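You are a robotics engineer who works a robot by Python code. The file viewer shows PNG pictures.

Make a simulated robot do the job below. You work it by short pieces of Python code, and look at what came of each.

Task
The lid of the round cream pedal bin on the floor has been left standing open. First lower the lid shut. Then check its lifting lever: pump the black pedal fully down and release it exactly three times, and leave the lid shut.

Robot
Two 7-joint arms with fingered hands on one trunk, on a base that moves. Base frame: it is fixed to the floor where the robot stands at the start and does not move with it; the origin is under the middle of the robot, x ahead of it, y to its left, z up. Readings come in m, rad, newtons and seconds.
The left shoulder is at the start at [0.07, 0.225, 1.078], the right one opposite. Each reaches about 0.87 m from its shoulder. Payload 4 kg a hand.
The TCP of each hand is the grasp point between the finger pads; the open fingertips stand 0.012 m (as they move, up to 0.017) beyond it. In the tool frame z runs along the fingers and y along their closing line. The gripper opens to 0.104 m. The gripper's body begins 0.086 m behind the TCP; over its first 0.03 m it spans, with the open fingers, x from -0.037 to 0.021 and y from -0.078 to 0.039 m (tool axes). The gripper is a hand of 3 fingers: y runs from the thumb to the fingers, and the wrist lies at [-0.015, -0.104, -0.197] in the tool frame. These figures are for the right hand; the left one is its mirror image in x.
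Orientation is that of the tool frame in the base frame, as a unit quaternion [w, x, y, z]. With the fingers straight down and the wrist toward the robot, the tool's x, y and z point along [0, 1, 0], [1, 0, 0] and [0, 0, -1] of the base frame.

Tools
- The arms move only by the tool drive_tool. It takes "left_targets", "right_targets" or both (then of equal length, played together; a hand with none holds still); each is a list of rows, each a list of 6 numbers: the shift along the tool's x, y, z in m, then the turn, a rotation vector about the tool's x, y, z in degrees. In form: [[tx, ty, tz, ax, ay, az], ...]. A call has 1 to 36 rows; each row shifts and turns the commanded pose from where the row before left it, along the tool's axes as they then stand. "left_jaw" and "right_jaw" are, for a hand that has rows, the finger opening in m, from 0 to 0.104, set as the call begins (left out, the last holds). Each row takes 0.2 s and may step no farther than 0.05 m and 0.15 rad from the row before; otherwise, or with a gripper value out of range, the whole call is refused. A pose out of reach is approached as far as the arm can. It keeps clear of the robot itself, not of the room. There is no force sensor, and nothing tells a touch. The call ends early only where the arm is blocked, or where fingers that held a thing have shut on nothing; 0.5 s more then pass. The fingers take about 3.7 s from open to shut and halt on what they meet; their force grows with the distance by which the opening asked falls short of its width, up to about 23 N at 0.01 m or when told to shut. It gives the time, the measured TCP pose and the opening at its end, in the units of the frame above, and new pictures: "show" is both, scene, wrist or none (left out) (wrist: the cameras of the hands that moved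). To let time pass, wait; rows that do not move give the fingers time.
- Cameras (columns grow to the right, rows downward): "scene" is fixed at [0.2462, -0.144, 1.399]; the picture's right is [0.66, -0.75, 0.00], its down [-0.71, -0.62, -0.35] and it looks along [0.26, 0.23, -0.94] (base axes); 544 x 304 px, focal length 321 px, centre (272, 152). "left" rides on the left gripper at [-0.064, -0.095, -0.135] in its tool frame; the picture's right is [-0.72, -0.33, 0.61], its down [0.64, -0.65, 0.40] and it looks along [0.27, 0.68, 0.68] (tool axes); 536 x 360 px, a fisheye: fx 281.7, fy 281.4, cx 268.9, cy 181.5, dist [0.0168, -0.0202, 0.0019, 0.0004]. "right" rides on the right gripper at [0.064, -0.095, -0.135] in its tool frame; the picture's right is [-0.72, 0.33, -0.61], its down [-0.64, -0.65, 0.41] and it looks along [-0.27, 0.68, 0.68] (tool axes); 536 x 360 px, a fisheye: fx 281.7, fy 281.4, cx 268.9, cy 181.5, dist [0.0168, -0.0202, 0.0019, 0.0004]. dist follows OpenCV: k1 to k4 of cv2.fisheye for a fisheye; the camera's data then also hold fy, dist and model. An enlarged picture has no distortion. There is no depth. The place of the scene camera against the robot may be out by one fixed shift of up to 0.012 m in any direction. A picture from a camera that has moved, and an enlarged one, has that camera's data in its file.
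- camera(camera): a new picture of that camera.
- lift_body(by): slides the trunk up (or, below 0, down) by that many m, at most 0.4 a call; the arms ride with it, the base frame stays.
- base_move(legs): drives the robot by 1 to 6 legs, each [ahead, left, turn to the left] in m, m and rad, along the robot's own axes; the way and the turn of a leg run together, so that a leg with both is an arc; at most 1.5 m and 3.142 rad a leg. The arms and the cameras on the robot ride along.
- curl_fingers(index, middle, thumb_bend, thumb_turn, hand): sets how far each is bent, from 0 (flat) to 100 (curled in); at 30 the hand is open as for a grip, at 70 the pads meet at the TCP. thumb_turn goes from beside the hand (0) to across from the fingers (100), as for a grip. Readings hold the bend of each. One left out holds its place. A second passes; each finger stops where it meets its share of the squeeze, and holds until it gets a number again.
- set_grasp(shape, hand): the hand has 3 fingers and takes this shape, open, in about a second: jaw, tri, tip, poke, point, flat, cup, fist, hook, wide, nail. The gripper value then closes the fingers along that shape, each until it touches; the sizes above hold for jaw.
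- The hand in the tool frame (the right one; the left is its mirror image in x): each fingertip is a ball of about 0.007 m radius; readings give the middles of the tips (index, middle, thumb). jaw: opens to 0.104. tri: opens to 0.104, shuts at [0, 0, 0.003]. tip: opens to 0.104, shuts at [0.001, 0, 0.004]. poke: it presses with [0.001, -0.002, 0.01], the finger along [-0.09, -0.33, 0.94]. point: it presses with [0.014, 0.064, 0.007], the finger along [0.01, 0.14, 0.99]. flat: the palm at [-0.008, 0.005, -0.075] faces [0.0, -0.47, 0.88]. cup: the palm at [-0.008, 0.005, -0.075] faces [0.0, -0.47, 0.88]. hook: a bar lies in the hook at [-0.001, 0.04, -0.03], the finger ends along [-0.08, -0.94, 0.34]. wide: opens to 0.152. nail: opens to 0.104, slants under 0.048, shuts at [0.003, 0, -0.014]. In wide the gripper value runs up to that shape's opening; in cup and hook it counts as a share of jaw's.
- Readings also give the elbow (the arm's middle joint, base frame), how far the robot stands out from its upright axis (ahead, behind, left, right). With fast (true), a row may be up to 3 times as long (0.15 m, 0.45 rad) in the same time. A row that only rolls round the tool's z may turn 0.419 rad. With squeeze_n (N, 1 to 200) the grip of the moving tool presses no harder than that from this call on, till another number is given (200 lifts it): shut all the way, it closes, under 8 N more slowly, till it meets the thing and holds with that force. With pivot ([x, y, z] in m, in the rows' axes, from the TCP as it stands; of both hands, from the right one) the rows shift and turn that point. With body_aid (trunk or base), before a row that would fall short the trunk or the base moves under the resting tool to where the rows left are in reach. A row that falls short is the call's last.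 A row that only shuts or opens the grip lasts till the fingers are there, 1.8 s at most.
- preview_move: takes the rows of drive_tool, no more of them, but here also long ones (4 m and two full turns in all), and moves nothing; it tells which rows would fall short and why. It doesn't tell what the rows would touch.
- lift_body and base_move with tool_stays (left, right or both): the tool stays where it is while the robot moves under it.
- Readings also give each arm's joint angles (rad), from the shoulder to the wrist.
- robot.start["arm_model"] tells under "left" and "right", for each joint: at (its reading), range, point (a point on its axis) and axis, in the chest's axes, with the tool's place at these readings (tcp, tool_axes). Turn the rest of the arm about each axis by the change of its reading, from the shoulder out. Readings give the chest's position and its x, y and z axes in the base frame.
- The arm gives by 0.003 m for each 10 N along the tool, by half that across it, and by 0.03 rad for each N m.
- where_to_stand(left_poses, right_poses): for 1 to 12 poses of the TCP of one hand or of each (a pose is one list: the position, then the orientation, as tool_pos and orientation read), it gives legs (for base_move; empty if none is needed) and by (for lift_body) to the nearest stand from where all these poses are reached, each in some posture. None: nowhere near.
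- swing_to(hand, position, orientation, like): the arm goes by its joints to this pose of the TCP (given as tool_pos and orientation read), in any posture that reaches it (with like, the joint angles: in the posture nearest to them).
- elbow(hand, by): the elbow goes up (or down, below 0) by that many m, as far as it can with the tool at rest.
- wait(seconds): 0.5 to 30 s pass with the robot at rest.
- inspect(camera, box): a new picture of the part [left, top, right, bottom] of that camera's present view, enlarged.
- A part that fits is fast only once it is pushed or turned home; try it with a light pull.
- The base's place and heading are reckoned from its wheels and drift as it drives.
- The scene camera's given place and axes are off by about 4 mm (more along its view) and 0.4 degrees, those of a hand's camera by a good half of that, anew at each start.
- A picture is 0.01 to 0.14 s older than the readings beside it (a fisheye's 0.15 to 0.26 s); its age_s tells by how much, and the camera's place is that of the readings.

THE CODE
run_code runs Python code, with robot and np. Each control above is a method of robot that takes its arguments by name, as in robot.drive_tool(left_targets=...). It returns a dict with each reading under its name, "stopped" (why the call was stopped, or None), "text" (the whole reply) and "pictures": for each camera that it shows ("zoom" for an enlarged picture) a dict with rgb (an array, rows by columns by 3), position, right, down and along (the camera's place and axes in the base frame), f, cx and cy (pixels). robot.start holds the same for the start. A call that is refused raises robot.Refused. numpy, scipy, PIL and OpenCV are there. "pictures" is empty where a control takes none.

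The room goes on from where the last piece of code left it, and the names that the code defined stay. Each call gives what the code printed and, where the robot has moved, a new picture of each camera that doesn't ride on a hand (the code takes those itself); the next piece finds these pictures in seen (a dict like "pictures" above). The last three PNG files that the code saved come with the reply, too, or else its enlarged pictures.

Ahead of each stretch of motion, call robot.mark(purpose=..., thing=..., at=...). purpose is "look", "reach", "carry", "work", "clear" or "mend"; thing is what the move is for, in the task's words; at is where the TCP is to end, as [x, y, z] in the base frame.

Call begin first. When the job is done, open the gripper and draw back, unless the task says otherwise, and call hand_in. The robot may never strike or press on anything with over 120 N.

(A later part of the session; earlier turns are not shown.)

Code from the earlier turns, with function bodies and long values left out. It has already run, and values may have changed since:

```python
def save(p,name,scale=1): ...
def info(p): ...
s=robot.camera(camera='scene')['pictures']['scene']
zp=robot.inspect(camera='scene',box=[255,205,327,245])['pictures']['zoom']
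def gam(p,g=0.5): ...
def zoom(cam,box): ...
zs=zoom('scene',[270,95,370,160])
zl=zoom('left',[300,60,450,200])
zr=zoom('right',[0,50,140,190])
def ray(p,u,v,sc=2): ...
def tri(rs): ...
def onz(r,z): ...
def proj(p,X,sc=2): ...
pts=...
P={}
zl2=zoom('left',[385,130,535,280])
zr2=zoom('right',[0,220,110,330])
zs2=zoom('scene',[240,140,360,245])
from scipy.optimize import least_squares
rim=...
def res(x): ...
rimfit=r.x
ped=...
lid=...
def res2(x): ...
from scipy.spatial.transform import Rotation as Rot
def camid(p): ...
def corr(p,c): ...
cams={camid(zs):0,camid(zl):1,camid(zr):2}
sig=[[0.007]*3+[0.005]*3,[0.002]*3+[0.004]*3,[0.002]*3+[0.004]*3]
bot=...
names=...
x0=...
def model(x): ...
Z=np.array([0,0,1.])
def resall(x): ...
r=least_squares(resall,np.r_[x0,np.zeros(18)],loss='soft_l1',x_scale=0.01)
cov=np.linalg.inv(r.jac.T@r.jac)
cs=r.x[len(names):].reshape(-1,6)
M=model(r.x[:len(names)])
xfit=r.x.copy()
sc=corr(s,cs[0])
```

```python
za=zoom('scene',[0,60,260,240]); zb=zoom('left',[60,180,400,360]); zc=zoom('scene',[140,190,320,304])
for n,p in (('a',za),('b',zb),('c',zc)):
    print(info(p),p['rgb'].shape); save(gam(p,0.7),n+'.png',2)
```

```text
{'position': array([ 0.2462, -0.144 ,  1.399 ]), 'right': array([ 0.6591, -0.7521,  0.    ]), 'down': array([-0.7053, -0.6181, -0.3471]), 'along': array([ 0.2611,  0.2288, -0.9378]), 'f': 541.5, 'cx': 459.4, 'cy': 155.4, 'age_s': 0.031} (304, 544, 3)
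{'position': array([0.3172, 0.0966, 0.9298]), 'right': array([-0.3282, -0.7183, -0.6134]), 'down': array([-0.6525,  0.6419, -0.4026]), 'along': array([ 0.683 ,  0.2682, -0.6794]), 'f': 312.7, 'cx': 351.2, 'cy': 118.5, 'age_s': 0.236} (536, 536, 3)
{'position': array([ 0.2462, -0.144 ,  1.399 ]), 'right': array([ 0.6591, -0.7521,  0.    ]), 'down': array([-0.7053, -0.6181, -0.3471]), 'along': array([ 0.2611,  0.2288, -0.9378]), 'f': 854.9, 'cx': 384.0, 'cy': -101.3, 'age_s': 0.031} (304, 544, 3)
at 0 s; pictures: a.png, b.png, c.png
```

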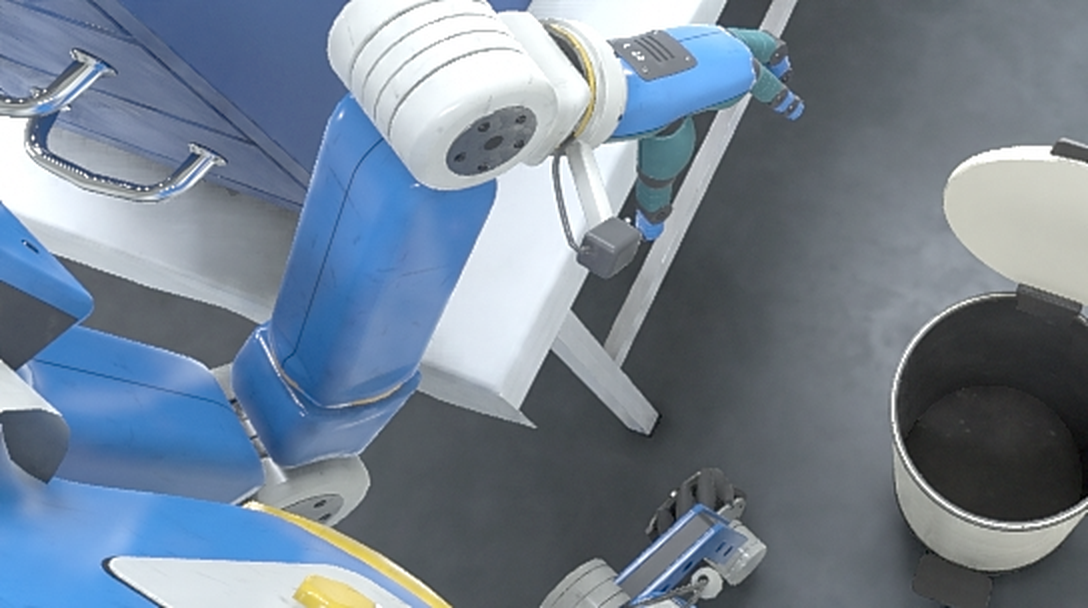

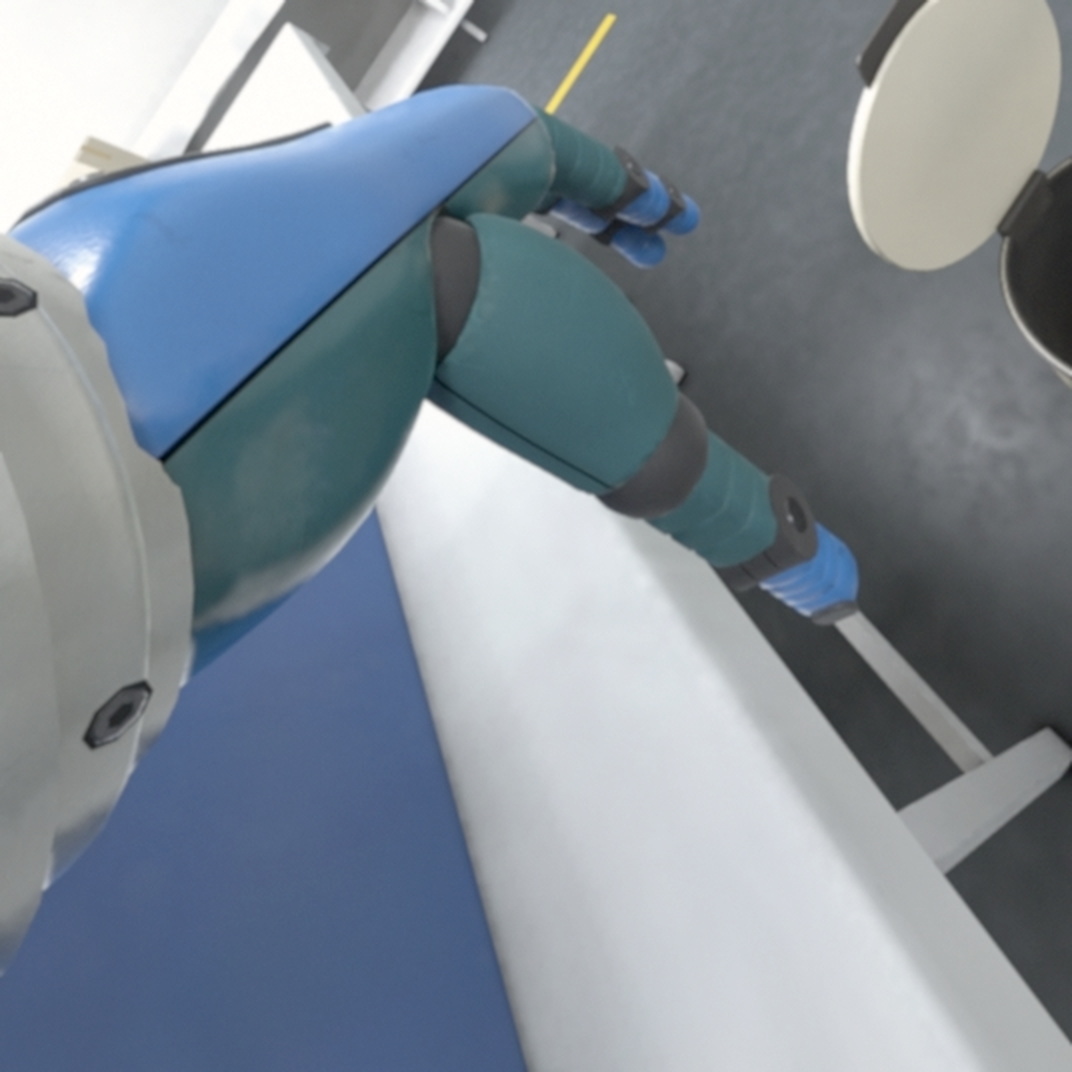

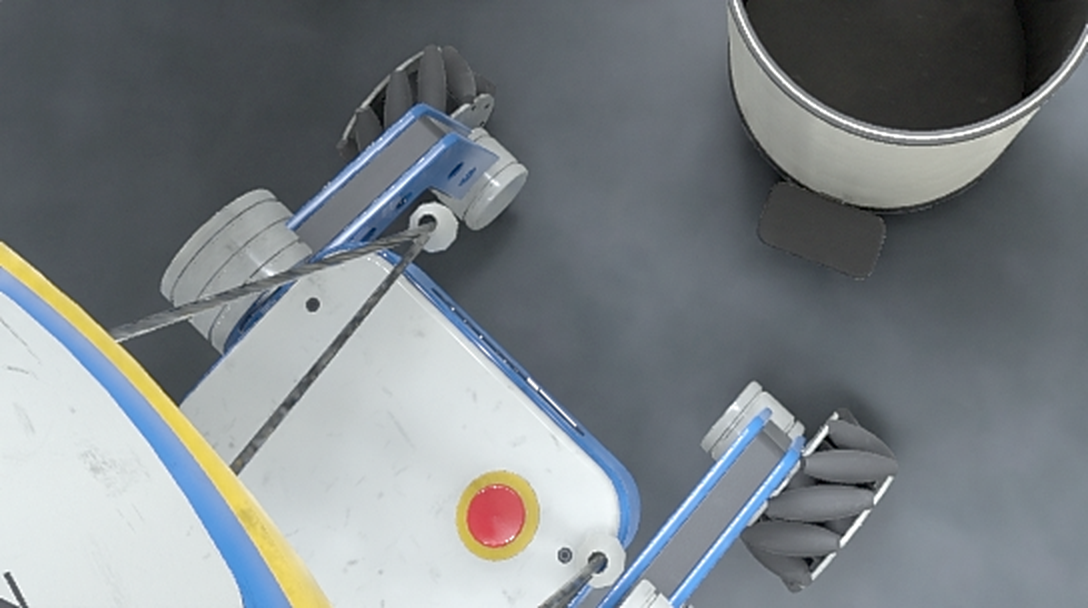

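```python
U,V,C=M['U'],M['V'],M['C']
def W(u,v,z): return C+u*U+v*V+z*Z
def UV(X): X=np.array(X)-C; return np.array([X@U,X@V,X[2]])
zac=corr(za,cs[0]); zbc=corr(zb,cs[1])
for z in (0.35,0.4,0.45,0.5,0.55,0.6):
    print(z,[round(UV(onz(ray(zac,*q),z))[1],3) for q in ((500,392),(560,275))],[round(UV(onz(ray(zbc,*q),z))[1],3) for q in ((640,565),(975,1040))], onz(ray(zac,500,392),z),
      '| lower',[round(UV(onz(ray(zac,*q),z))[1],3) for q in ((522,408),(585,280))],[round(UV(onz(ray(zbc,*q),z))[1],3) for q in ((735,595),(1060,1030))])
AM=robot.start['arm_model']
def fk(side,q,chest):
    m=AM[side]; Rm=np.eye(3); t=np.zeros(3); pts=[]
    for i in range(7):
        p=np.array(m['point'][i]); a=np.array(m['axis'][i]); a/=np.linalg.norm(a)
        pts.append(Rm@p+t+chest)
        Ri=Rot.from_rotvec(a*(q[i]-m['at'][i])).as_matrix()
        t=Rm@(p-Ri@p)+t; Rm=Rm@Ri
    return Rm@np.array(m['tcp'])+t+chest, Rm@np.array(m['tool_axes']).T, np.array(pts)
print(fk('right',robot.start['right_joint angles'],np.array(robot.start['chest position'])))
```

```text
0.35 [np.float64(0.487), np.float64(0.488)] [np.float64(0.538), np.float64(0.525)] [0.2029 0.3663 0.35  ] | lower [np.float64(0.459), np.float64(0.461)] [np.float64(0.47), np.float64(0.475)]
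0.4 [np.float64(0.464), np.float64(0.464)] [np.float64(0.508), np.float64(0.496)] [0.205  0.3419 0.4   ] | lower [np.float64(0.437), np.float64(0.439)] [np.float64(0.447), np.float64(0.451)]
0.45 [np.float64(0.441), np.float64(0.441)] [np.float64(0.479), np.float64(0.468)] [0.2071 0.3176 0.45  ] | lower [np.float64(0.415), np.float64(0.416)] [np.float64(0.423), np.float64(0.427)]
0.5 [np.float64(0.417), np.float64(0.417)] [np.float64(0.449), np.float64(0.439)] [0.2092 0.2933 0.5   ] | lower [np.float64(0.393), np.float64(0.394)] [np.float64(0.399), np.float64(0.403)]
0.55 [np.float64(0.394), np.float64(0.394)] [np.float64(0.42), np.float64(0.411)] [0.2113 0.2689 0.55  ] | lower [np.float64(0.371), np.float64(0.372)] [np.float64(0.375), np.float64(0.378)]
0.6 [np.float64(0.37), np.float64(0.37)] [np.float64(0.39), np.float64(0.383)] [0.2134 0.2446 0.6   ] | lower [np.float64(0.349), np.float64(0.35)] [np.float64(0.352), np.float64(0.354)]
(array([ 0.5352, -0.2574,  0.8056]), array([[-0.0001,  1.    ,  0.002 ],
       [ 1.    ,  0.0001, -0.0007],
       [-0.0007,  0.002 , -1.    ]]), array([[ 0.0689, -0.1551,  1.0805],
       [ 0.0753, -0.2248,  1.0815],
       [ 0.1011, -0.2936,  1.0196],
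       [ 0.19  , -0.4463,  0.8788],
       [ 0.2817, -0.4004,  0.9084],
       [ 0.4303, -0.2725,  1.0026],
       [ 0.4635, -0.2725,  0.9587]]))
at 0 s; pictures: none, as the robot has not moved
```

```python
th=M['yaw']; tgt=W(-0.63,0.03,0)[:2]
Vm=np.array([[np.sin(th),-(1-np.cos(th))],[1-np.cos(th),np.sin(th)]])/th
al=np.linalg.solve(Vm,tgt); print(tgt,al)
def show(r):
    print({k:v for k,v in r.items() if k not in('pictures','text','arm_model')})
endR=np.r_[tgt,0]+Rot.from_rotvec([0,0,th]).apply(robot.start['right_tool_pos'])
robot.mark(purpose='reach',thing='lid of the pedal bin',at=[float(x) for x in endR])
st=robot.base_move(legs=[[float(al[0]),float(al[1]),float(th)]])
print(st['text'])
s1=robot.camera(camera='scene')['pictures']['scene'];print(info(s1)); save(s1,'a.png',2.5)
L1=robot.camera(camera='left')['pictures']['left'];R1=robot.camera(camera='right')['pictures']['right']
save(L1,'b.png',2);save(R1,'c.png',2)
```

```text
[-0.0653 -0.2305] [-0.1077 -0.2156]
time_s: 2.3
left_tool_pos: [0.2552, 0.0705, 0.794]
left_orientation: [-0.001, 0.559, 0.829, -0.001]
left_finger_gap: 0.1038
left_shape: jaw
left_bend: [30.0, 30.0, 30.0, 97.0]
left_fingertips: [[-0.0059, 0.0576, 0.0027], [0.0119, 0.0587, 0.0031], [-0.0001, -0.0592, 0.0018]]
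left_joint angles: [-0.01, 0.08, -0.23, 2.512, -0.08, -1.855, 0.206]
left_elbow: [-0.0663, 0.0279, 0.7571]
right_tool_pos: [0.5299, -0.2709, 0.7999]
right_orientation: [-0.002, 0.558, 0.83, 0.0]
right_finger_gap: 0.1037
right_shape: jaw
right_bend: [30.0, 30.0, 30.0, 97.0]
right_fingertips: [[0.0062, 0.058, 0.0034], [-0.0112, 0.0585, 0.0039], [-0.0004, -0.06, 0.0023]]
right_joint angles: [0.312, 0.815, -0.243, 2.112, 0.59, -1.503, 0.63]
right_elbow: [0.2792, -0.5747, 0.8762]
trunk travel left (down, up): [-0.493, 0.447]
robot x, y, heading: [-0.0638, -0.2335, 0.383]
stands out: [0.614, 0.339, 0.302, 0.528]
chest position: [-0.0633, -0.2338, 1.0781]
chest axes: [[0.927, 0.3751, -0.0019], [-0.3751, 0.927, 0.0014], [0.0023, -0.0006, 1.0]]
{'position': array([ 0.2462, -0.144 ,  1.399 ]), 'right': array([ 0.6591, -0.7521,  0.    ]), 'down': array([-0.7053, -0.6181, -0.3471]), 'along': array([ 0.2611,  0.2288, -0.9378]), 'f': 320.6, 'cx': 272.0, 'cy': 152.0, 'age_s': 0.044}
at 2 s; pictures: scene, a.png, b.png, c.png
```

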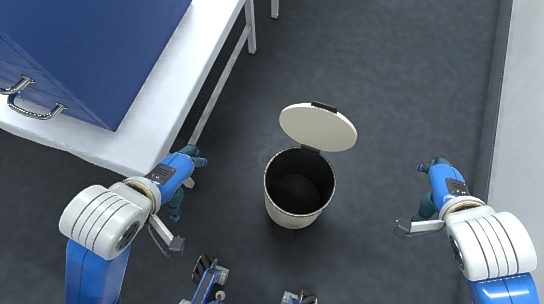

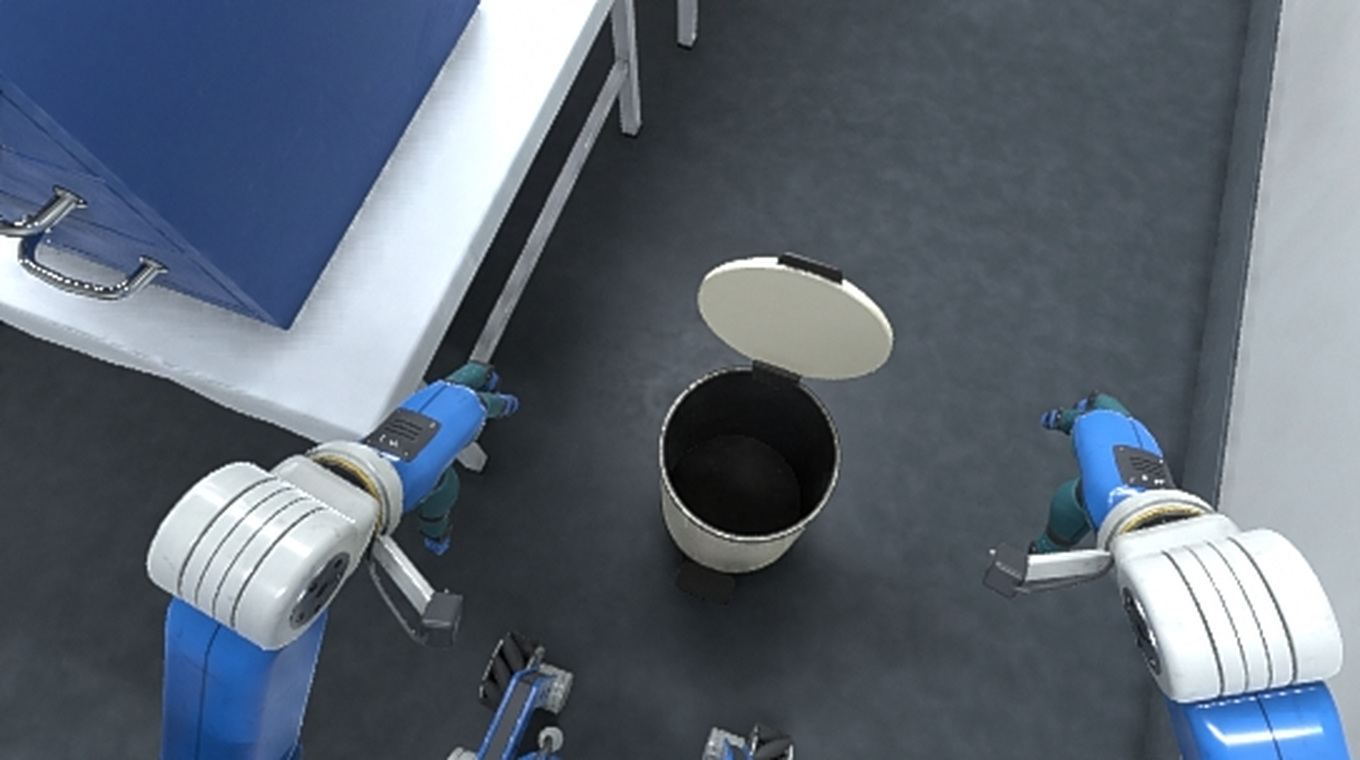

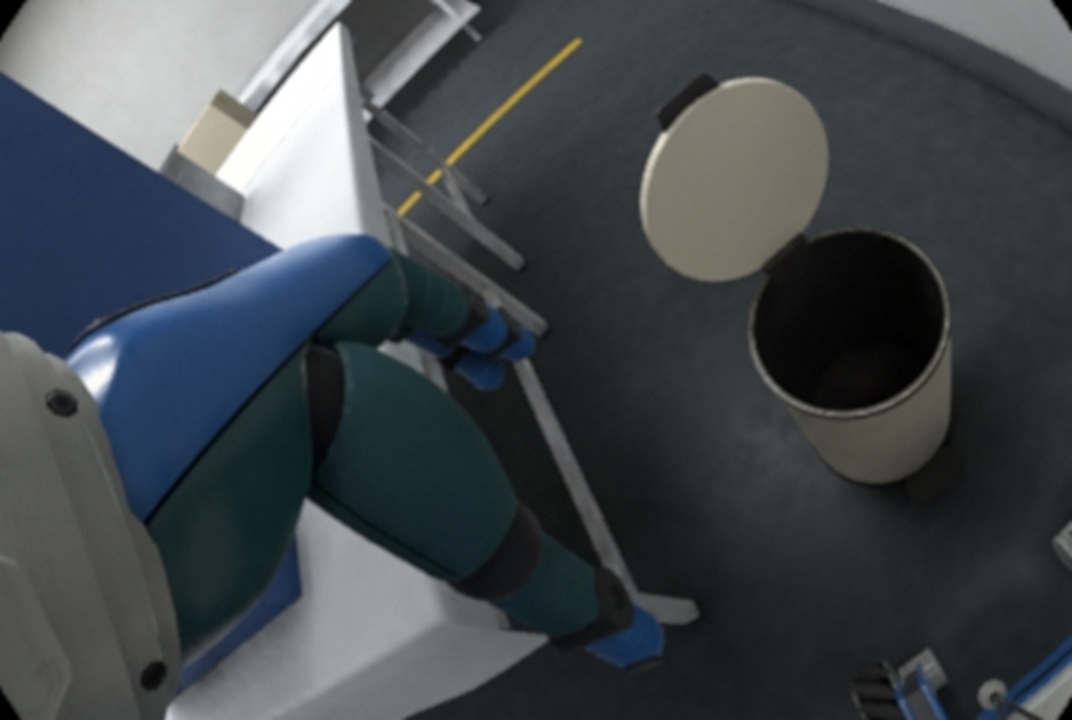

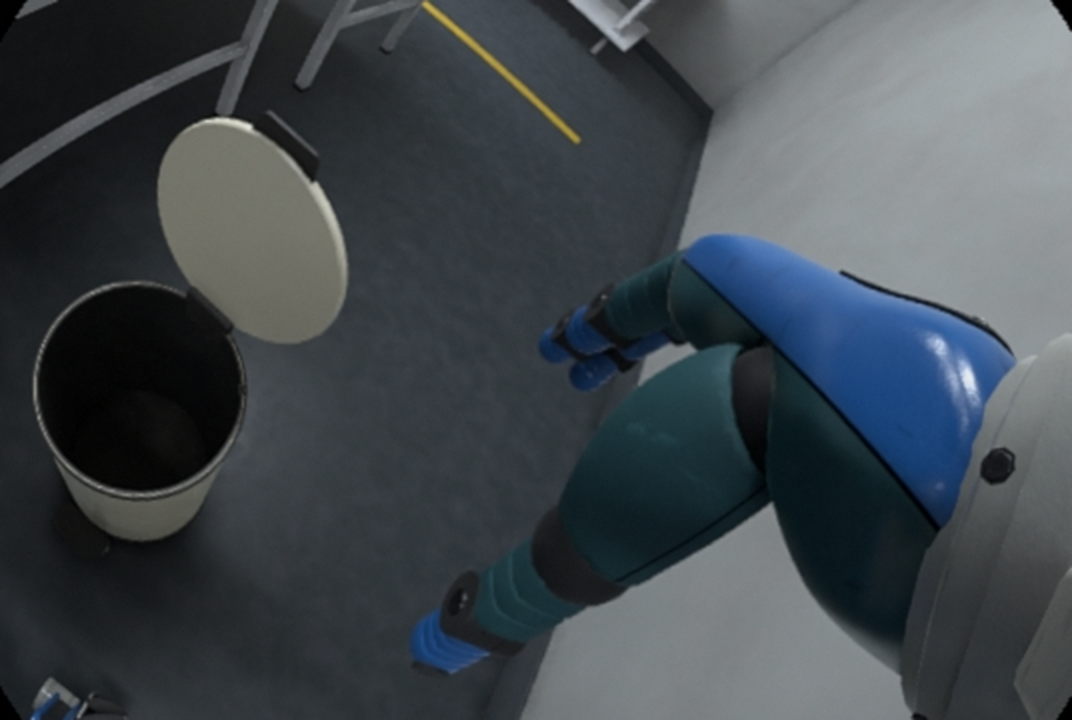

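```python
import cv2
_ray=ray
def ray(p,u,v,sc=2):
    if p.get('model')!='fisheye': return _ray(p,u,v,sc)
    u=(u+0.5)/sc-0.5; v=(v+0.5)/sc-0.5
    K=np.array([[p['f'],0,p['cx']],[0,p['fy'],p['cy']],[0,0,1]])
    x,y=cv2.fisheye.undistortPoints(np.array([[[u,v]]],float),K,np.array(p['dist'],float))[0,0]
    d=p['along']+p['right']*x+p['down']*y
    return np.array(p['position']),d/np.linalg.norm(d)
X,e=tri([ray(sc,362,438,2.5),ray(L1,443,622)]);print('bench corner',X,UV(X),e)
X,e=tri([ray(sc,289,330,2.5),ray(L1,301,594)]);print('cab corner',X,UV(X),e)
ch=np.array(st['chest position']); Rc=np.array(st['chest axes']).T
def fkw(side,q,ch,Rc=Rc):
    t,Rm,pp=fk(side,q,np.zeros(3)); return Rc@t+ch,Rc@Rm,pp@Rc.T+ch
t,Rm,pp=fkw('left',st['left_joint angles'],ch); print(UV(t),[UV(p) for p in pp[3:]])
def Rphi(phi,yaw=0):
    f=np.radians(phi); zz=U*np.sin(f)-Z*np.cos(f); yy=U*np.cos(f)+Z*np.sin(f)
    return Rot.from_rotvec(Z*np.radians(yaw)).as_matrix()@np.column_stack([np.cross(yy,zz),yy,zz])
def ik(side,pos,Rt,ch,q0):
    rg=np.array(AM[side]['range'])
    def f(q):
        t,Rm,_=fkw(side,q,ch); return np.r_[(t-pos)*10,Rot.from_matrix(Rm@Rt.T).as_rotvec()*2,0.02*(q-q0)]
    r=least_squares(f,np.clip(q0,rg[:,0]+1e-3,rg[:,1]-1e-3),bounds=(rg[:,0],rg[:,1])); return r.x,np.linalg.norm(r.fun[:6])
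q=np.array(st['right_joint angles']); p0=np.array(st['right_tool_pos'])
for d in np.arange(0,0.41,0.1):
    q,e=ik('right',p0,Rphi(0),ch-Z*d,q); print('sink',round(d,2),q,round(e,3),UV(fkw('right',q,ch-Z*d)[2][3]))
c2=ch-Z*0.4
for pos,phi in [(W(0,-0.1,0.74),8),(W(0.14,0,0.67),15)]+[(W(0.122-0.258*np.cos(np.radians(a)),0,0.356+0.258*np.sin(np.radians(a))),15+(95-a)/95*55) for a in (95,75,55,35,15,0)]+[(W(-0.19,0,0.33),65),(W(-0.18,0,0.2),45),(W(-0.157,0,0.08),25),(W(-0.157,0,0.02),25)]:
    q,e=ik('right',pos,Rphi(phi),c2,q); pp=fkw('right',q,c2)[2]; print(UV(pos),round(phi),q,round(e,3),UV(pp[3]),UV(pp[5]))
```

```text
bench corner [0.2192 0.1836 0.7366] [-0.2137  0.3114  0.7366] [0.0036, 0.0036]
cab corner [0.2408 0.3006 0.7507] [-0.1509  0.4124  0.7507] [0.0015, 0.0015]
[-0.2231  0.1934  0.7963] [array([-0.5379,  0.2721,  0.7593]), array([-0.4546,  0.2487,  0.8218]), array([-0.3276,  0.2071,  0.9936]), array([-0.2945,  0.2076,  0.9496])]
sink 0.0 [ 0.313   0.811  -0.2486  2.1044  0.577  -1.5002  0.6358] 0.0 [-0.4357 -0.4158  0.8756]
sink 0.1 [ 0.5011  0.8625 -0.152   2.1515  0.7509 -1.7276  0.6618] 0.0 [-0.3896 -0.4206  0.8152]
sink 0.2 [ 0.7465  0.8967 -0.0894  2.1011  0.9098 -1.9289  0.6809] 0.0 [-0.34   -0.4147  0.7692]
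sink 0.3 [ 1.0413  1.0101 -0.151   1.9593  1.1049 -2.0071  0.7265] 0.0 [-0.312  -0.4168  0.7551]
sink 0.4 [ 1.3909  1.1254 -0.3429  1.7341  1.2795 -2.0071  0.7159] 0.0 [-0.3106 -0.4115  0.7506]
[-0.   -0.1   0.74] 8 [ 1.4229  0.8401 -0.5792  1.6795  0.9581 -1.7887  0.8552] 0.0 [-0.2536 -0.3377  0.724 ] [-0.1309 -0.1152  0.9208]
[0.14 0.   0.67] 15 [ 1.5039  0.4937 -0.7958  1.1373  0.6773 -1.37    0.8144] 0.0 [-0.2192 -0.2269  0.709 ] [-0.012  -0.0152  0.8335]
[ 0.1445 -0.      0.613 ] 15 [ 1.4102  0.4883 -0.8314  1.177   0.6224 -1.3076  0.8653] 0.0 [-0.2206 -0.2342  0.6771] [-0.0074 -0.0152  0.7765]
[0.0552 0.     0.6052] 27 [ 1.2146  0.6353 -0.8477  1.769   0.3683 -1.4796  1.1319] 0.0 [-0.2415 -0.2967  0.6312] [-0.1264 -0.0151  0.7349]
[-0.026  -0.      0.5673] 38 [ 1.0425  0.6866 -0.9755  2.1387  0.0111 -1.6106  1.317 ] 0.0 [-0.2673 -0.3257  0.5841] [-0.23   -0.0151  0.6579]
[-0.0893  0.      0.504 ] 50 [ 0.88    0.6787 -1.2507  2.2669 -0.488  -1.6845  1.4693] 0.0 [-0.2983 -0.3358  0.5326] [-0.3073 -0.0151  0.5518]
[-0.1272  0.      0.4228] 61 [ 0.7514  0.621  -1.537   2.1009 -0.9601 -1.7181  1.6765] 0.0 [-0.329  -0.3298  0.4876] [-0.3504 -0.0151  0.4258]
[-0.136  0.     0.356] 70 [ 0.679   0.526  -1.6663  1.807  -1.1915 -1.7561  1.8813] 0.0 [-0.3471 -0.308   0.4572] [-0.3571 -0.0151  0.3253]
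[-0.19 -0.    0.33] 65 [ 0.5979  0.5138 -1.7256  1.8721 -1.2141 -1.8128  1.8362] 0.0 [-0.3705 -0.31    0.4393] [-0.4129 -0.0151  0.3187]
[-0.18  0.    0.2 ] 45 [ 0.5156  0.4576 -1.6646  1.6447 -0.9321 -1.5632  1.9918] 0.0 [-0.3921 -0.2972  0.4196] [-0.3933 -0.0151  0.2656]
[-0.157  0.     0.08 ] 25 [ 0.5147  0.3509 -1.5885  1.3079 -0.6328 -1.1919  2.0413] 0.0 [-0.3905 -0.2642  0.41  ] [-0.335  -0.0151  0.2146]
[-0.157  0.     0.02 ] 25 [ 0.4802  0.1949 -1.63    0.9494 -0.7191 -1.0651  2.2225] 0.0 [-0.4053 -0.2171  0.3945] [-0.335  -0.0151  0.1546]
at 2 s; pictures: none, as the robot has not moved
```

```python
def pose(r,side='right'):
    w,x,y,z_=r[side+'_orientation']; return np.array(r[side+'_tool_pos']),Rot.from_quat([x,y,z_,w]).as_matrix()
def rows_from(p,Rm,poses):
    rows=[]
    for p2,R2 in poses:
        rows.append([float(x) for x in np.r_[Rm.T@(p2-p),np.degrees(Rot.from_matrix(Rm.T@R2).as_rotvec())]]); p,Rm=p2,R2
    return rows
def bez(ps,t):
    ps=[np.array(p) for p in ps]
    while len(ps)>1: ps=[a*(1-t)+b*t for a,b in zip(ps[:-1],ps[1:])]
    return ps[0]
def ease(t): return 0.35*t+0.65*(3*t*t-2*t**3)
def path(ps,R0,R1,n):
    rv=Rot.from_matrix(R1@R0.T).as_rotvec()
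    return [(bez(ps,ease(i/n)),Rot.from_rotvec(rv*ease(i/n)).as_matrix()@R0) for i in range(1,n+1)]
def brief(r):
    p,Rm=pose(r); print('t',r['time_s'],'stopped',r['stopped'],'uvz',UV(p),'phi',round(np.degrees(np.arctan2(Rm[:,2]@U,-Rm[2,2])),1),'gap',r['right_finger_gap'],'bend',r['right_bend'],'tips',r['right_fingertips'],'q',r['right_joint angles'],'elbow',UV(r['right_elbow']),'chest',r['chest position'],'left',UV(r['left_tool_pos']))
fl=lambda X:[float(x) for x in X]
p,Rm=pose(st); Rg=Rphi(16); pre=W(0.146,0,0.61)-0.07*Rg[:,2]
ps=path([p,W(0.06,-0.04,0.76),pre],Rm,Rg,11); rows=rows_from(p,Rm,ps)
print(max(np.linalg.norm(r[:3]) for r in rows))
pv=robot.preview_move(right_targets=rows); print(pv['text'])
```

```text
0.04366178855880481
every row is in reach
right fingertips at the last pose, as now bent (base frame): [[0.7, 0.044, 0.692], [0.707, 0.029, 0.692], [0.597, -0.003, 0.661]]
at 2 s; pictures: scene
```

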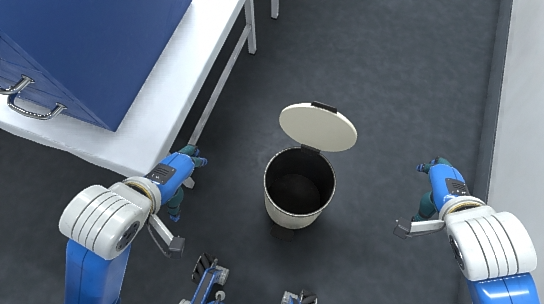

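```python
robot.mark(purpose='reach',thing='lid of the pedal bin',at=fl(pre))
st=robot.drive_tool(right_targets=rows,right_jaw=0.045); brief(st)
if st['stopped'] is None:
    st=robot.lift_body(by=-0.4,tool_stays='right'); brief(st); print(st['text'])
L2=robot.camera(camera='left')['pictures']['left'];R2=robot.camera(camera='right')['pictures']['right']
save(gam(L2,0.7),'b.png',2);save(gam(R2,0.7),'c.png',2)
```

```text
t 5.5 stopped None uvz [ 0.1249 -0.001   0.6811] phi 16.0 gap 0.0454 bend [53.0, 53.0, 52.0, 100.0] tips [[0.0057, 0.0291, 0.0046], [-0.0111, 0.03, 0.0043], [0.0, -0.0312, 0.0026]] q [0.813, 0.159, -0.639, 0.974, -0.072, -0.853, 0.908] elbow [-0.3011 -0.1904  0.8769] chest [-0.0642, -0.232, 1.0769] left [-0.2221  0.1943  0.7933]
t 11.9 stopped None uvz [0.125  0.0014 0.6811] phi 15.9 gap 0.0454 bend [53.0, 53.0, 52.0, 100.0] tips [[0.0057, 0.0291, 0.0046], [-0.0111, 0.03, 0.0043], [0.0, -0.0312, 0.0026]] q [1.356, 0.309, -0.394, 1.234, 0.321, -1.552, 0.616] elbow [-0.2203 -0.1936  0.6504] chest [-0.0635, -0.2313, 0.6782] left [-0.2222  0.1937  0.3946]
time_s: 11.9
left_tool_pos: [0.2544, 0.071, 0.3946]
left_orientation: [0.0, 0.559, 0.829, -0.001]
left_finger_gap: 0.1038
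left_shape: jaw
left_bend: [30.0, 30.0, 30.0, 97.0]
left_fingertips: [[-0.0059, 0.0576, 0.0027], [0.0119, 0.0587, 0.0031], [-0.0001, -0.0592, 0.0018]]
left_joint angles: [-0.009, 0.079, -0.23, 2.513, -0.082, -1.859, 0.206]
left_elbow: [-0.0687, 0.025, 0.3585]
right_tool_pos: [0.6479, 0.019, 0.6811]
right_orientation: [0.078, 0.556, 0.819, 0.114]
right_finger_gap: 0.0454
right_shape: jaw
right_bend: [53.0, 53.0, 52.0, 100.0]
right_fingertips: [[0.0057, 0.0291, 0.0046], [-0.0111, 0.03, 0.0043], [0.0, -0.0312, 0.0026]]
right_joint angles: [1.356, 0.309, -0.394, 1.234, 0.321, -1.552, 0.616]
right_elbow: [0.3978, -0.2888, 0.6504]
trunk travel left (down, up): [-0.093, 0.847]
robot x, y, heading: [-0.0638, -0.2332, 0.383]
stands out: [0.809, 0.339, 0.303, 0.308]
chest position: [-0.0635, -0.2313, 0.6782]
chest axes: [[0.927, 0.3751, -0.0025], [-0.3751, 0.927, -0.0003], [0.0022, 0.0012, 1.0]]
at 12 s; pictures: scene, b.png, c.png
```

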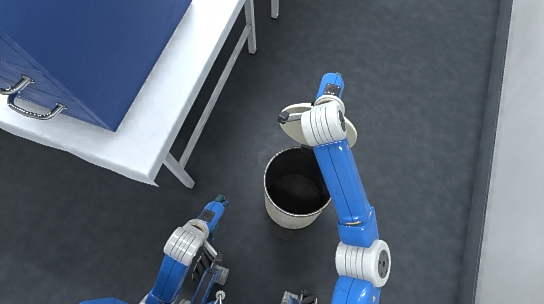

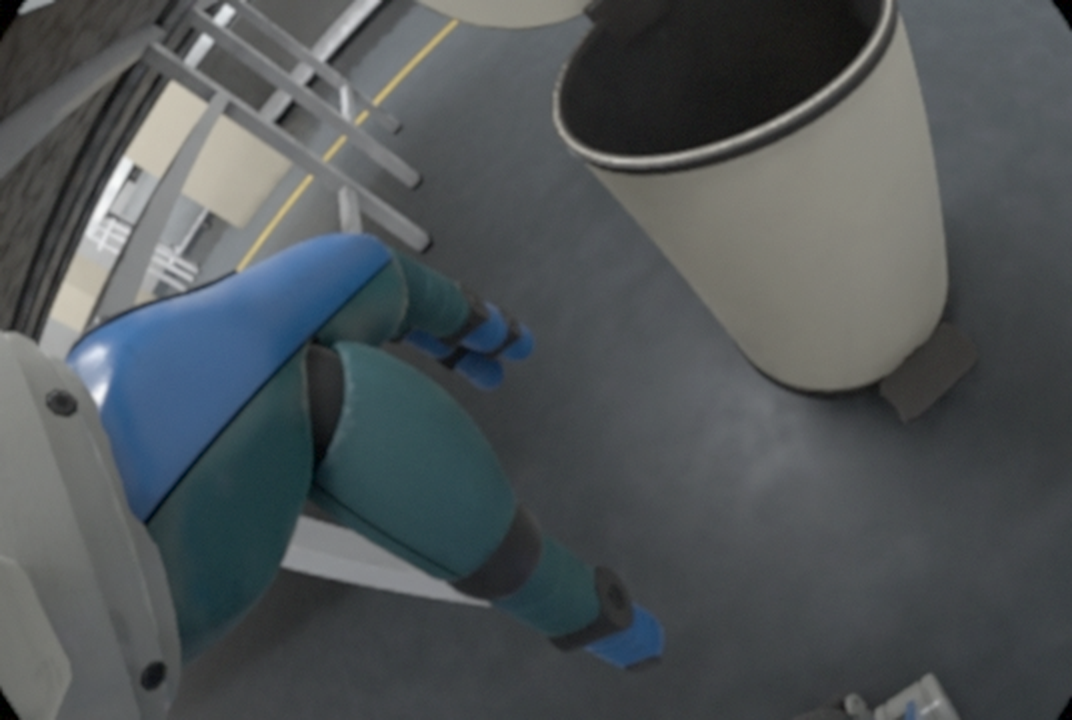

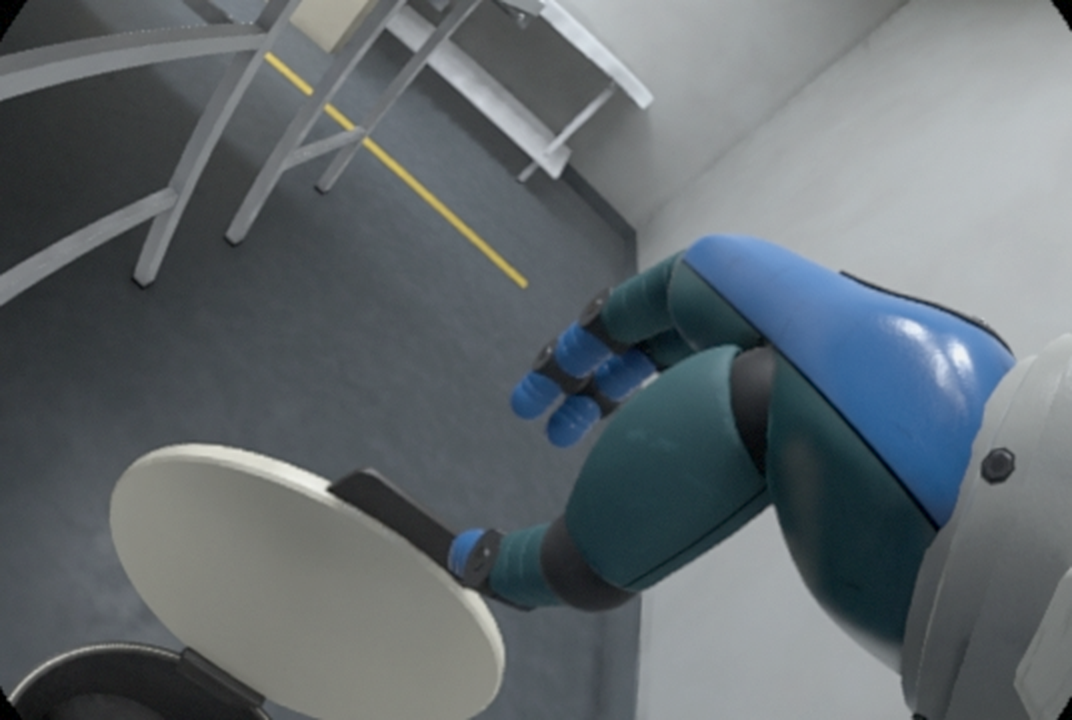

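```python
zr3=zoom('right',[50,205,270,360]); zl3=zoom('left',[265,0,465,130]); zl4=zoom('left',[370,120,510,230])
for n,p in (('a',zr3),('b',zl3),('c',zl4)):
    print(info(p),p['rgb'].shape); save(gam(p,0.55),n+'.png',2)
```

```text
{'position': array([0.5057, 0.0303, 0.7863]), 'right': array([ 0.3984, -0.6125,  0.6827]), 'down': array([-0.2433, -0.7883, -0.5651]), 'along': array([ 0.8843,  0.059 , -0.4631]), 'f': 438.3, 'cx': 533.8, 'cy': 31.5, 'age_s': 0.177} (536, 536, 3)
{'position': array([ 0.1912, -0.0236,  0.529 ]), 'right': array([-0.0359, -0.7893, -0.6129]), 'down': array([-0.8463,  0.3502, -0.4014]), 'along': array([ 0.5315,  0.5043, -0.6806]), 'f': 515.9, 'cx': 8.1, 'cy': 560.0, 'age_s': 0.222} (536, 536, 3)
{'position': array([ 0.1912, -0.0236,  0.529 ]), 'right': array([-0.0359, -0.7893, -0.6129]), 'down': array([-0.8463,  0.3502, -0.4014]), 'along': array([ 0.5315,  0.5043, -0.6806]), 'f': 668.4, 'cx': -250.4, 'cy': 289.7, 'age_s': 0.222} (536, 536, 3)
at 12 s; pictures: a.png, b.png, c.png
```

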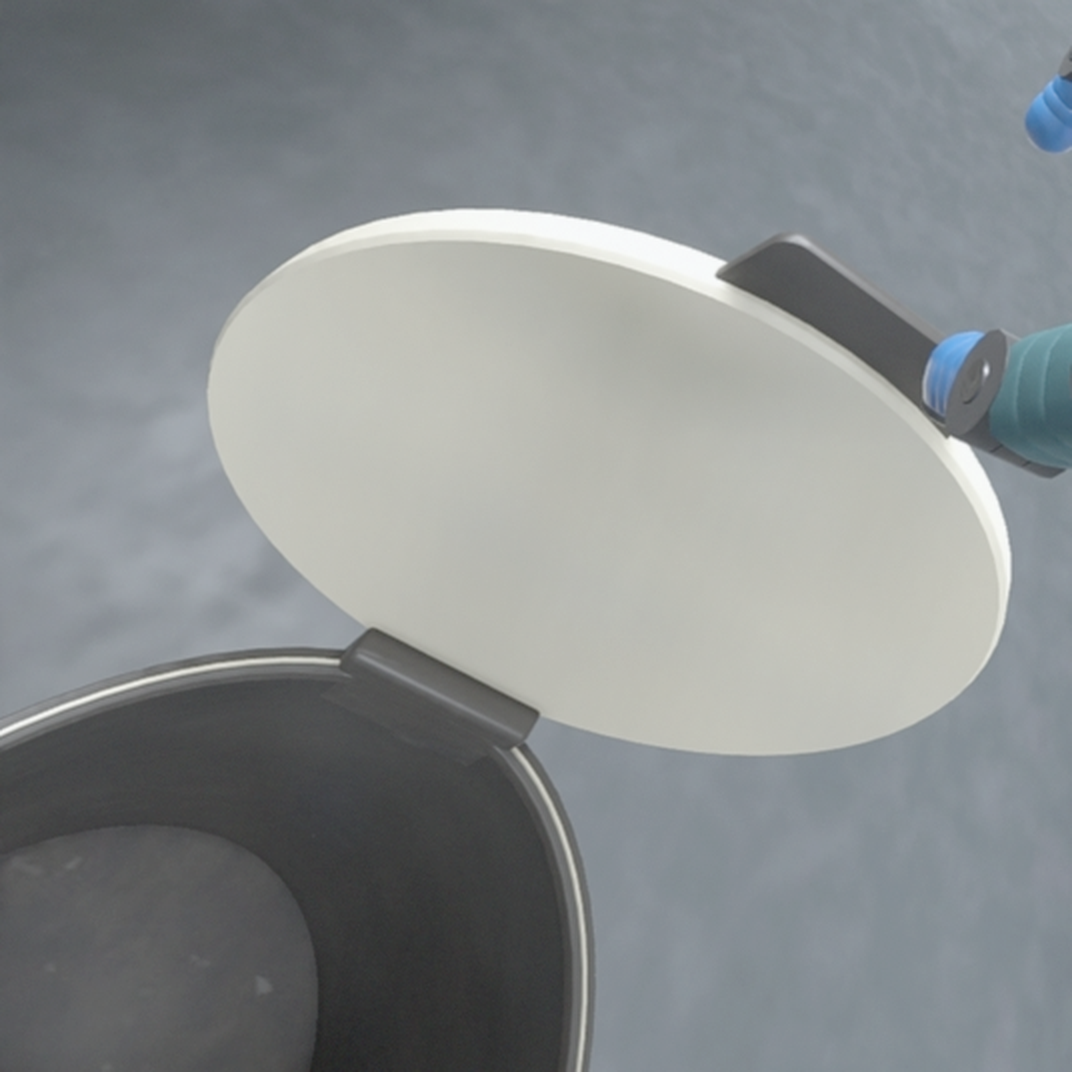

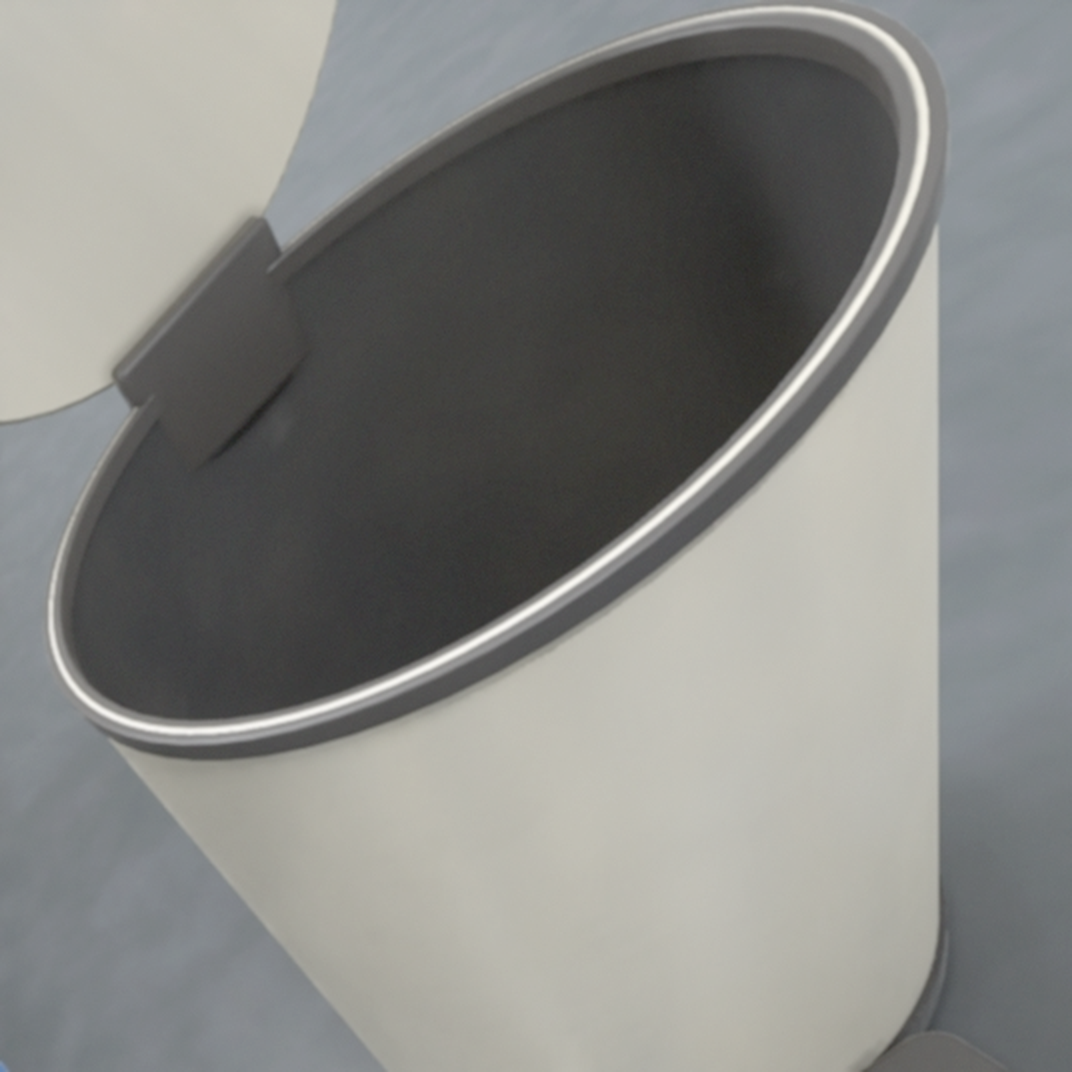

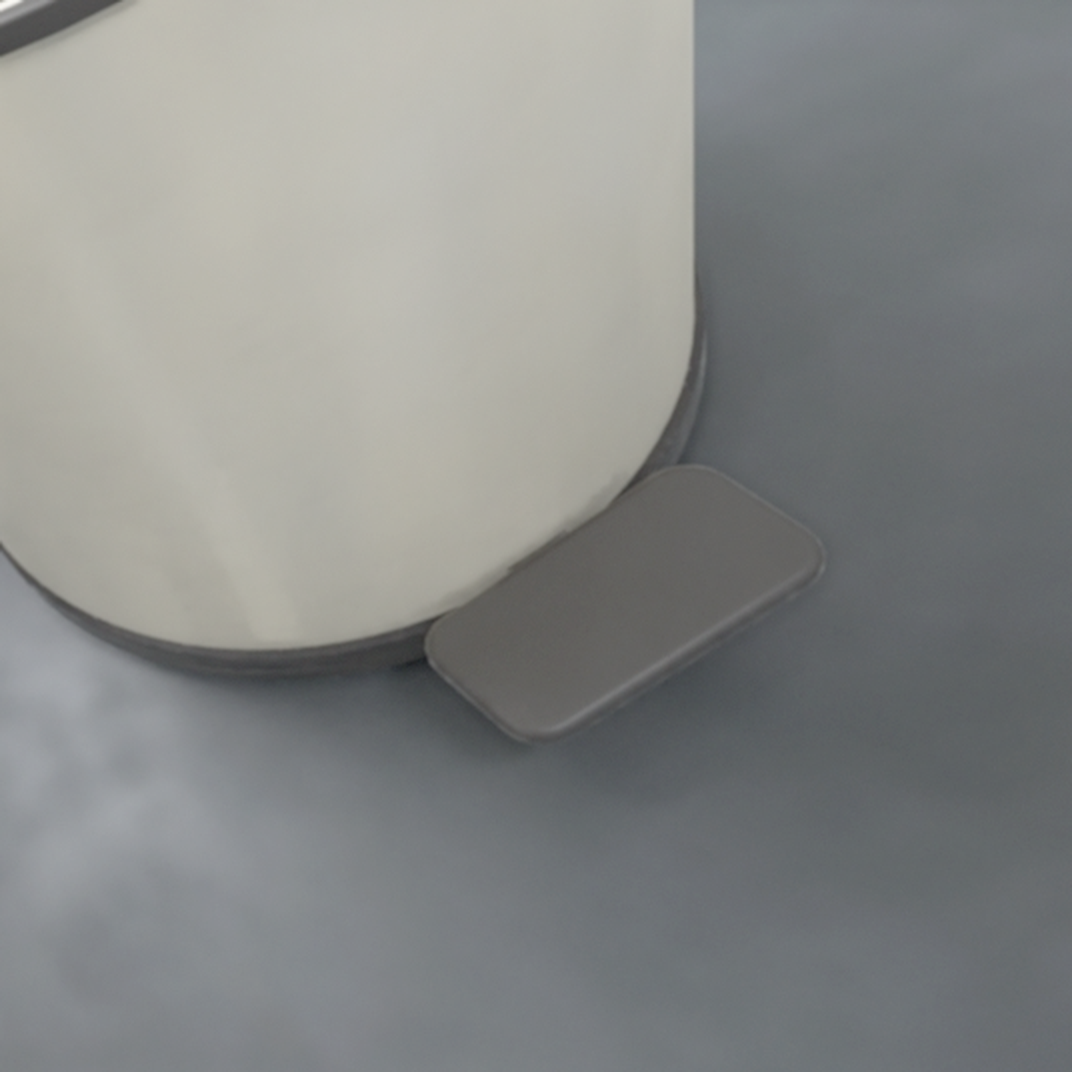

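```python
shots={camid(zs):(0,0,1),camid(zl):(1,1,1),camid(zr):(2,2,1),camid(L1):(3,1,0),camid(R1):(4,2,0),camid(L2):(5,1,0),camid(R2):(6,2,0)}
rim2=rim+[(zr3,[(10,735),(120,688),(240,663),(320,660),(540,790),(570,870),(585,970),(582,1050)]),
 (zl3,[(53,620),(75,685),(130,723),(220,732),(320,712),(450,656),(600,565),(750,437),(860,298),(915,185),(922,100),(880,35),(800,10),(660,27),(500,103),(350,200),(90,490)]),
 (L1,[(753,330),(790,396),(850,414),(915,385),(948,315),(915,250),(860,232)]),
 (R1,[(37,400),(65,320),(135,285),(244,390),(215,460),(135,496),(70,470)])]
lid2=lid+[(zr3,[(210,400),(245,310),(330,260),(450,241),(600,260),(750,315),(870,390),(960,480),(1000,590),(980,675),(900,735),(750,755),(620,738),(300,567),(235,480)]),(zl3,[(335,20),(310,110),(280,185),(80,401),(10,422)])]
bot2=list(bot)+[(zl4,[(110,640),(200,672),(300,678),(400,666),(690,440),(707,360)])]
obs=[]
for D,pp in((pts,(zs,zl,zr)),(ped,(zp,zl2,zr2))):
    for k,v in D.items():
        for p,q in zip(pp,v): obs.append((k,p,q))
obs+=[('tabbaseL',zr3,(716,276)),('tabbaseR',zr3,(947,437)),('tabtopL',zr3,(792,233)),('hingeL',zr3,(371,628)),('hingeR',zr3,(540,713)),('hingeL',zl3,(112,373)),('hingeR',zl3,(254,215)),
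 ('innerL',zl4,(412,640)),('innerR',zl4,(686,452)),('outerR',zl4,(842,552)),('outerL',zl4,(532,748)),
 ('tabbaseL',L1,(664,130)),('tabbaseR',L1,(720,83)),('tabbaseL',R1,(253,125)),('tabbaseR',R1,(313,180))]
N=len(names)
def cc2(p,x):
    si,ci,old=shots[camid(p)]; mc=x[N:N+18].reshape(3,6)[ci]; od=x[N+18:N+21]; sh=x[N+21:].reshape(-1,6)[si]
    A=np.column_stack([p['right'],p['down'],p['along']])
    c=np.r_[A@mc[:3],A@mc[3:]]+sh
    if old: c=c+np.r_[np.r_[od[:2],0]+np.cross(Z*od[2],p['position']),Z*od[2]]
    return corr(p,c)
def resall2(x):
    m=model(x[:N]); Wm=lambda u,v,z:m['C']+u*m['U']+v*m['V']+z*Z
    cache={}
    def cc(p):
        if id(p) not in cache: cache[id(p)]=cc2(p,x)
        return cache[id(p)]
    out=[]
    for p,ps in rim2:
        for q in ps:
            X=onz(ray(cc(p),*q),m['H']); out.append((np.hypot(X[0]-m['cx'],X[1]-m['cy'])-m['R'])/0.002)
    for p,ps in bot2:
        for q in ps:
            X=onz(ray(cc(p),*q),0.002); out.append((np.hypot(X[0]-m['cx'],X[1]-m['cy'])-m['Rb'])/0.002)
    n=m['U']*np.sin(m['lang'])+Z*np.cos(m['lang']); c=Wm(m['lu'],0,m['lz'])
    for p,ps in lid2:
        for q in ps:
            o,d=ray(cc(p),*q); X=o+d*((c-o)@n)/(d@n); out.append((np.linalg.norm(X-c)-m['lR'])/0.002)
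    K={'tabbaseL':Wm(m['tbu'],m['tw'],m['tbz']),'tabbaseR':Wm(m['tbu'],-m['tw'],m['tbz']),'tabtopL':Wm(m['ttu'],m['ttw'],m['ttz']),'tabtopR':Wm(m['ttu'],-m['ttw'],m['ttz']),'hingeL':Wm(m['hu'],m['hw'],m['hz']),'hingeR':Wm(m['hu'],-m['hw'],m['hz']),
       'innerL':Wm(m['piu'],m['pw'],m['piz']),'innerR':Wm(m['piu'],-m['pw'],m['piz']),'outerL':Wm(m['pou'],m['pw'],m['poz']),'outerR':Wm(m['pou'],-m['pw'],m['poz'])}
    for k,p,q in obs:
        o,d=ray(cc(p),*q); out+=list(np.cross(K[k]-o,d)/(0.002 if 'top' in k or 'er' in k else 0.001))
    out+=list((x[N:N+18].reshape(3,6)/np.array(sig)).ravel())+list(x[N+18:N+21]/[0.006,0.006,0.008])+list((x[N+21:].reshape(-1,6)/([0.001]*3+[0.002]*3)).ravel())
    return np.array(out)
r=least_squares(resall2,np.r_[xfit[:N],np.zeros(21+6*len(shots))],loss='soft_l1',x_scale=0.01,max_nfev=15)
cov=np.linalg.inv(r.jac.T@r.jac)
for i,n in enumerate(names): print(n,round(r.x[i],4),round(cov[i,i]**.5,4))
print(r.x[N:N+18].reshape(3,6),r.x[N+18:N+21],r.x[N+21:].reshape(-1,6),np.sqrt(np.mean(r.fun**2)))
xfit2=r.x.copy()
```

```text
cx 0.5322 0.0021
cy -0.0318 0.0019
yaw 0.3683 0.0041
H 0.3435 0.0021
R 0.1199 0.0005
Rb 0.1259 0.0012
lu 0.1329 0.0009
lz 0.4727 0.0021
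lang 1.6444 0.0052
lR 0.1237 0.0006
tbu 0.145 0.0013
tbz 0.5935 0.0022
tw 0.0384 0.0004
ttu 0.1478 0.0022
ttz 0.6178 0.0029
ttw 0.0329 0.0008
hu 0.1234 0.0008
hz 0.3572 0.0023
hw 0.0343 0.0004
piu -0.1259 0.0013
piz 0.0392 0.0048
pou -0.175 0.0013
poz 0.0404 0.0051
pw 0.0467 0.0006
[[-0.0008 -0.0008  0.0026  0.0024  0.0066 -0.0011]
 [-0.0004 -0.0003 -0.0016 -0.002   0.0019 -0.0009]
 [-0.0003 -0.0002  0.0012 -0.0006 -0.      0.0043]] [-0.0011 -0.0022 -0.0043] [[ 0.      0.     -0.     -0.0003 -0.0007 -0.0001]
 [-0.0001 -0.0001  0.0006 -0.0004  0.0003 -0.    ]
 [ 0.0001 -0.     -0.     -0.001  -0.0008 -0.0002]
 [-0.0004  0.0003 -0.0011  0.0001  0.0023  0.0007]
 [-0.0001 -0.0002 -0.0004  0.      0.0006 -0.0004]
 [ 0.0004 -0.0003  0.0006 -0.0001 -0.0016 -0.0004]
 [ 0.0001  0.0003  0.0002  0.001   0.0006  0.0003]] 0.50542215842929
at 12 s; pictures: none, as the robot has not moved
```

```python
M=model(xfit2[:N]); U,V,C=M['U'],M['V'],M['C']
HU,HZ=0.126,0.348
def lidpt(a,r=0.262,n=0.003,v=0.0):
    a=np.radians(a); return W(HU-r*np.cos(a)+n*np.sin(a),v,HZ+r*np.sin(a)+n*np.cos(a))
g=lidpt(94.2,v=0.001); print(UV(g))
p,Rm=pose(st); Rg=Rphi(12)
rows=rows_from(p,Rm,path([p,g+Z*0.03-U*0.003,g],Rm,Rg,6))
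robot.mark(purpose='reach',thing='lid of the pedal bin',at=fl(g))
st=robot.drive_tool(right_targets=rows,right_jaw=0.026); brief(st)
R3=robot.camera(camera='right')['pictures']['right']; save(gam(R3,0.7),'b.png',2)
zr4=zoom('right',[170,160,340,310]); save(gam(zr4,0.6),'c.png',2)
zc_=corr(zr4,np.zeros(6))
print(proj(zr4,W(M['tbu'],M['tw'],M['tbz'])),proj(zr4,W(M['ttu'],M['ttw'],M['ttz'])),proj(zr4,W(M['tbu'],-M['tw'],M['tbz'])))
```

```text
[0.1482 0.001  0.6091]
t 13.6 stopped None uvz [0.1493 0.0003 0.6095] phi 12.4 gap 0.0248 bend [61.0, 60.0, 61.0, 100.0] tips [[0.0058, 0.0205, 0.0034], [-0.0112, 0.0196, 0.0039], [-0.0002, -0.0215, 0.0024]] q [1.293, 0.274, -0.414, 1.115, 0.305, -1.438, 0.604] elbow [-0.2225 -0.1859  0.6269] chest [-0.0635, -0.2313, 0.6784] left [-0.2217  0.1961  0.3942]
[211.8755 392.6124] [397.3023 293.2681] [722.3123 785.0188]
at 14 s; pictures: scene, b.png, c.png
```

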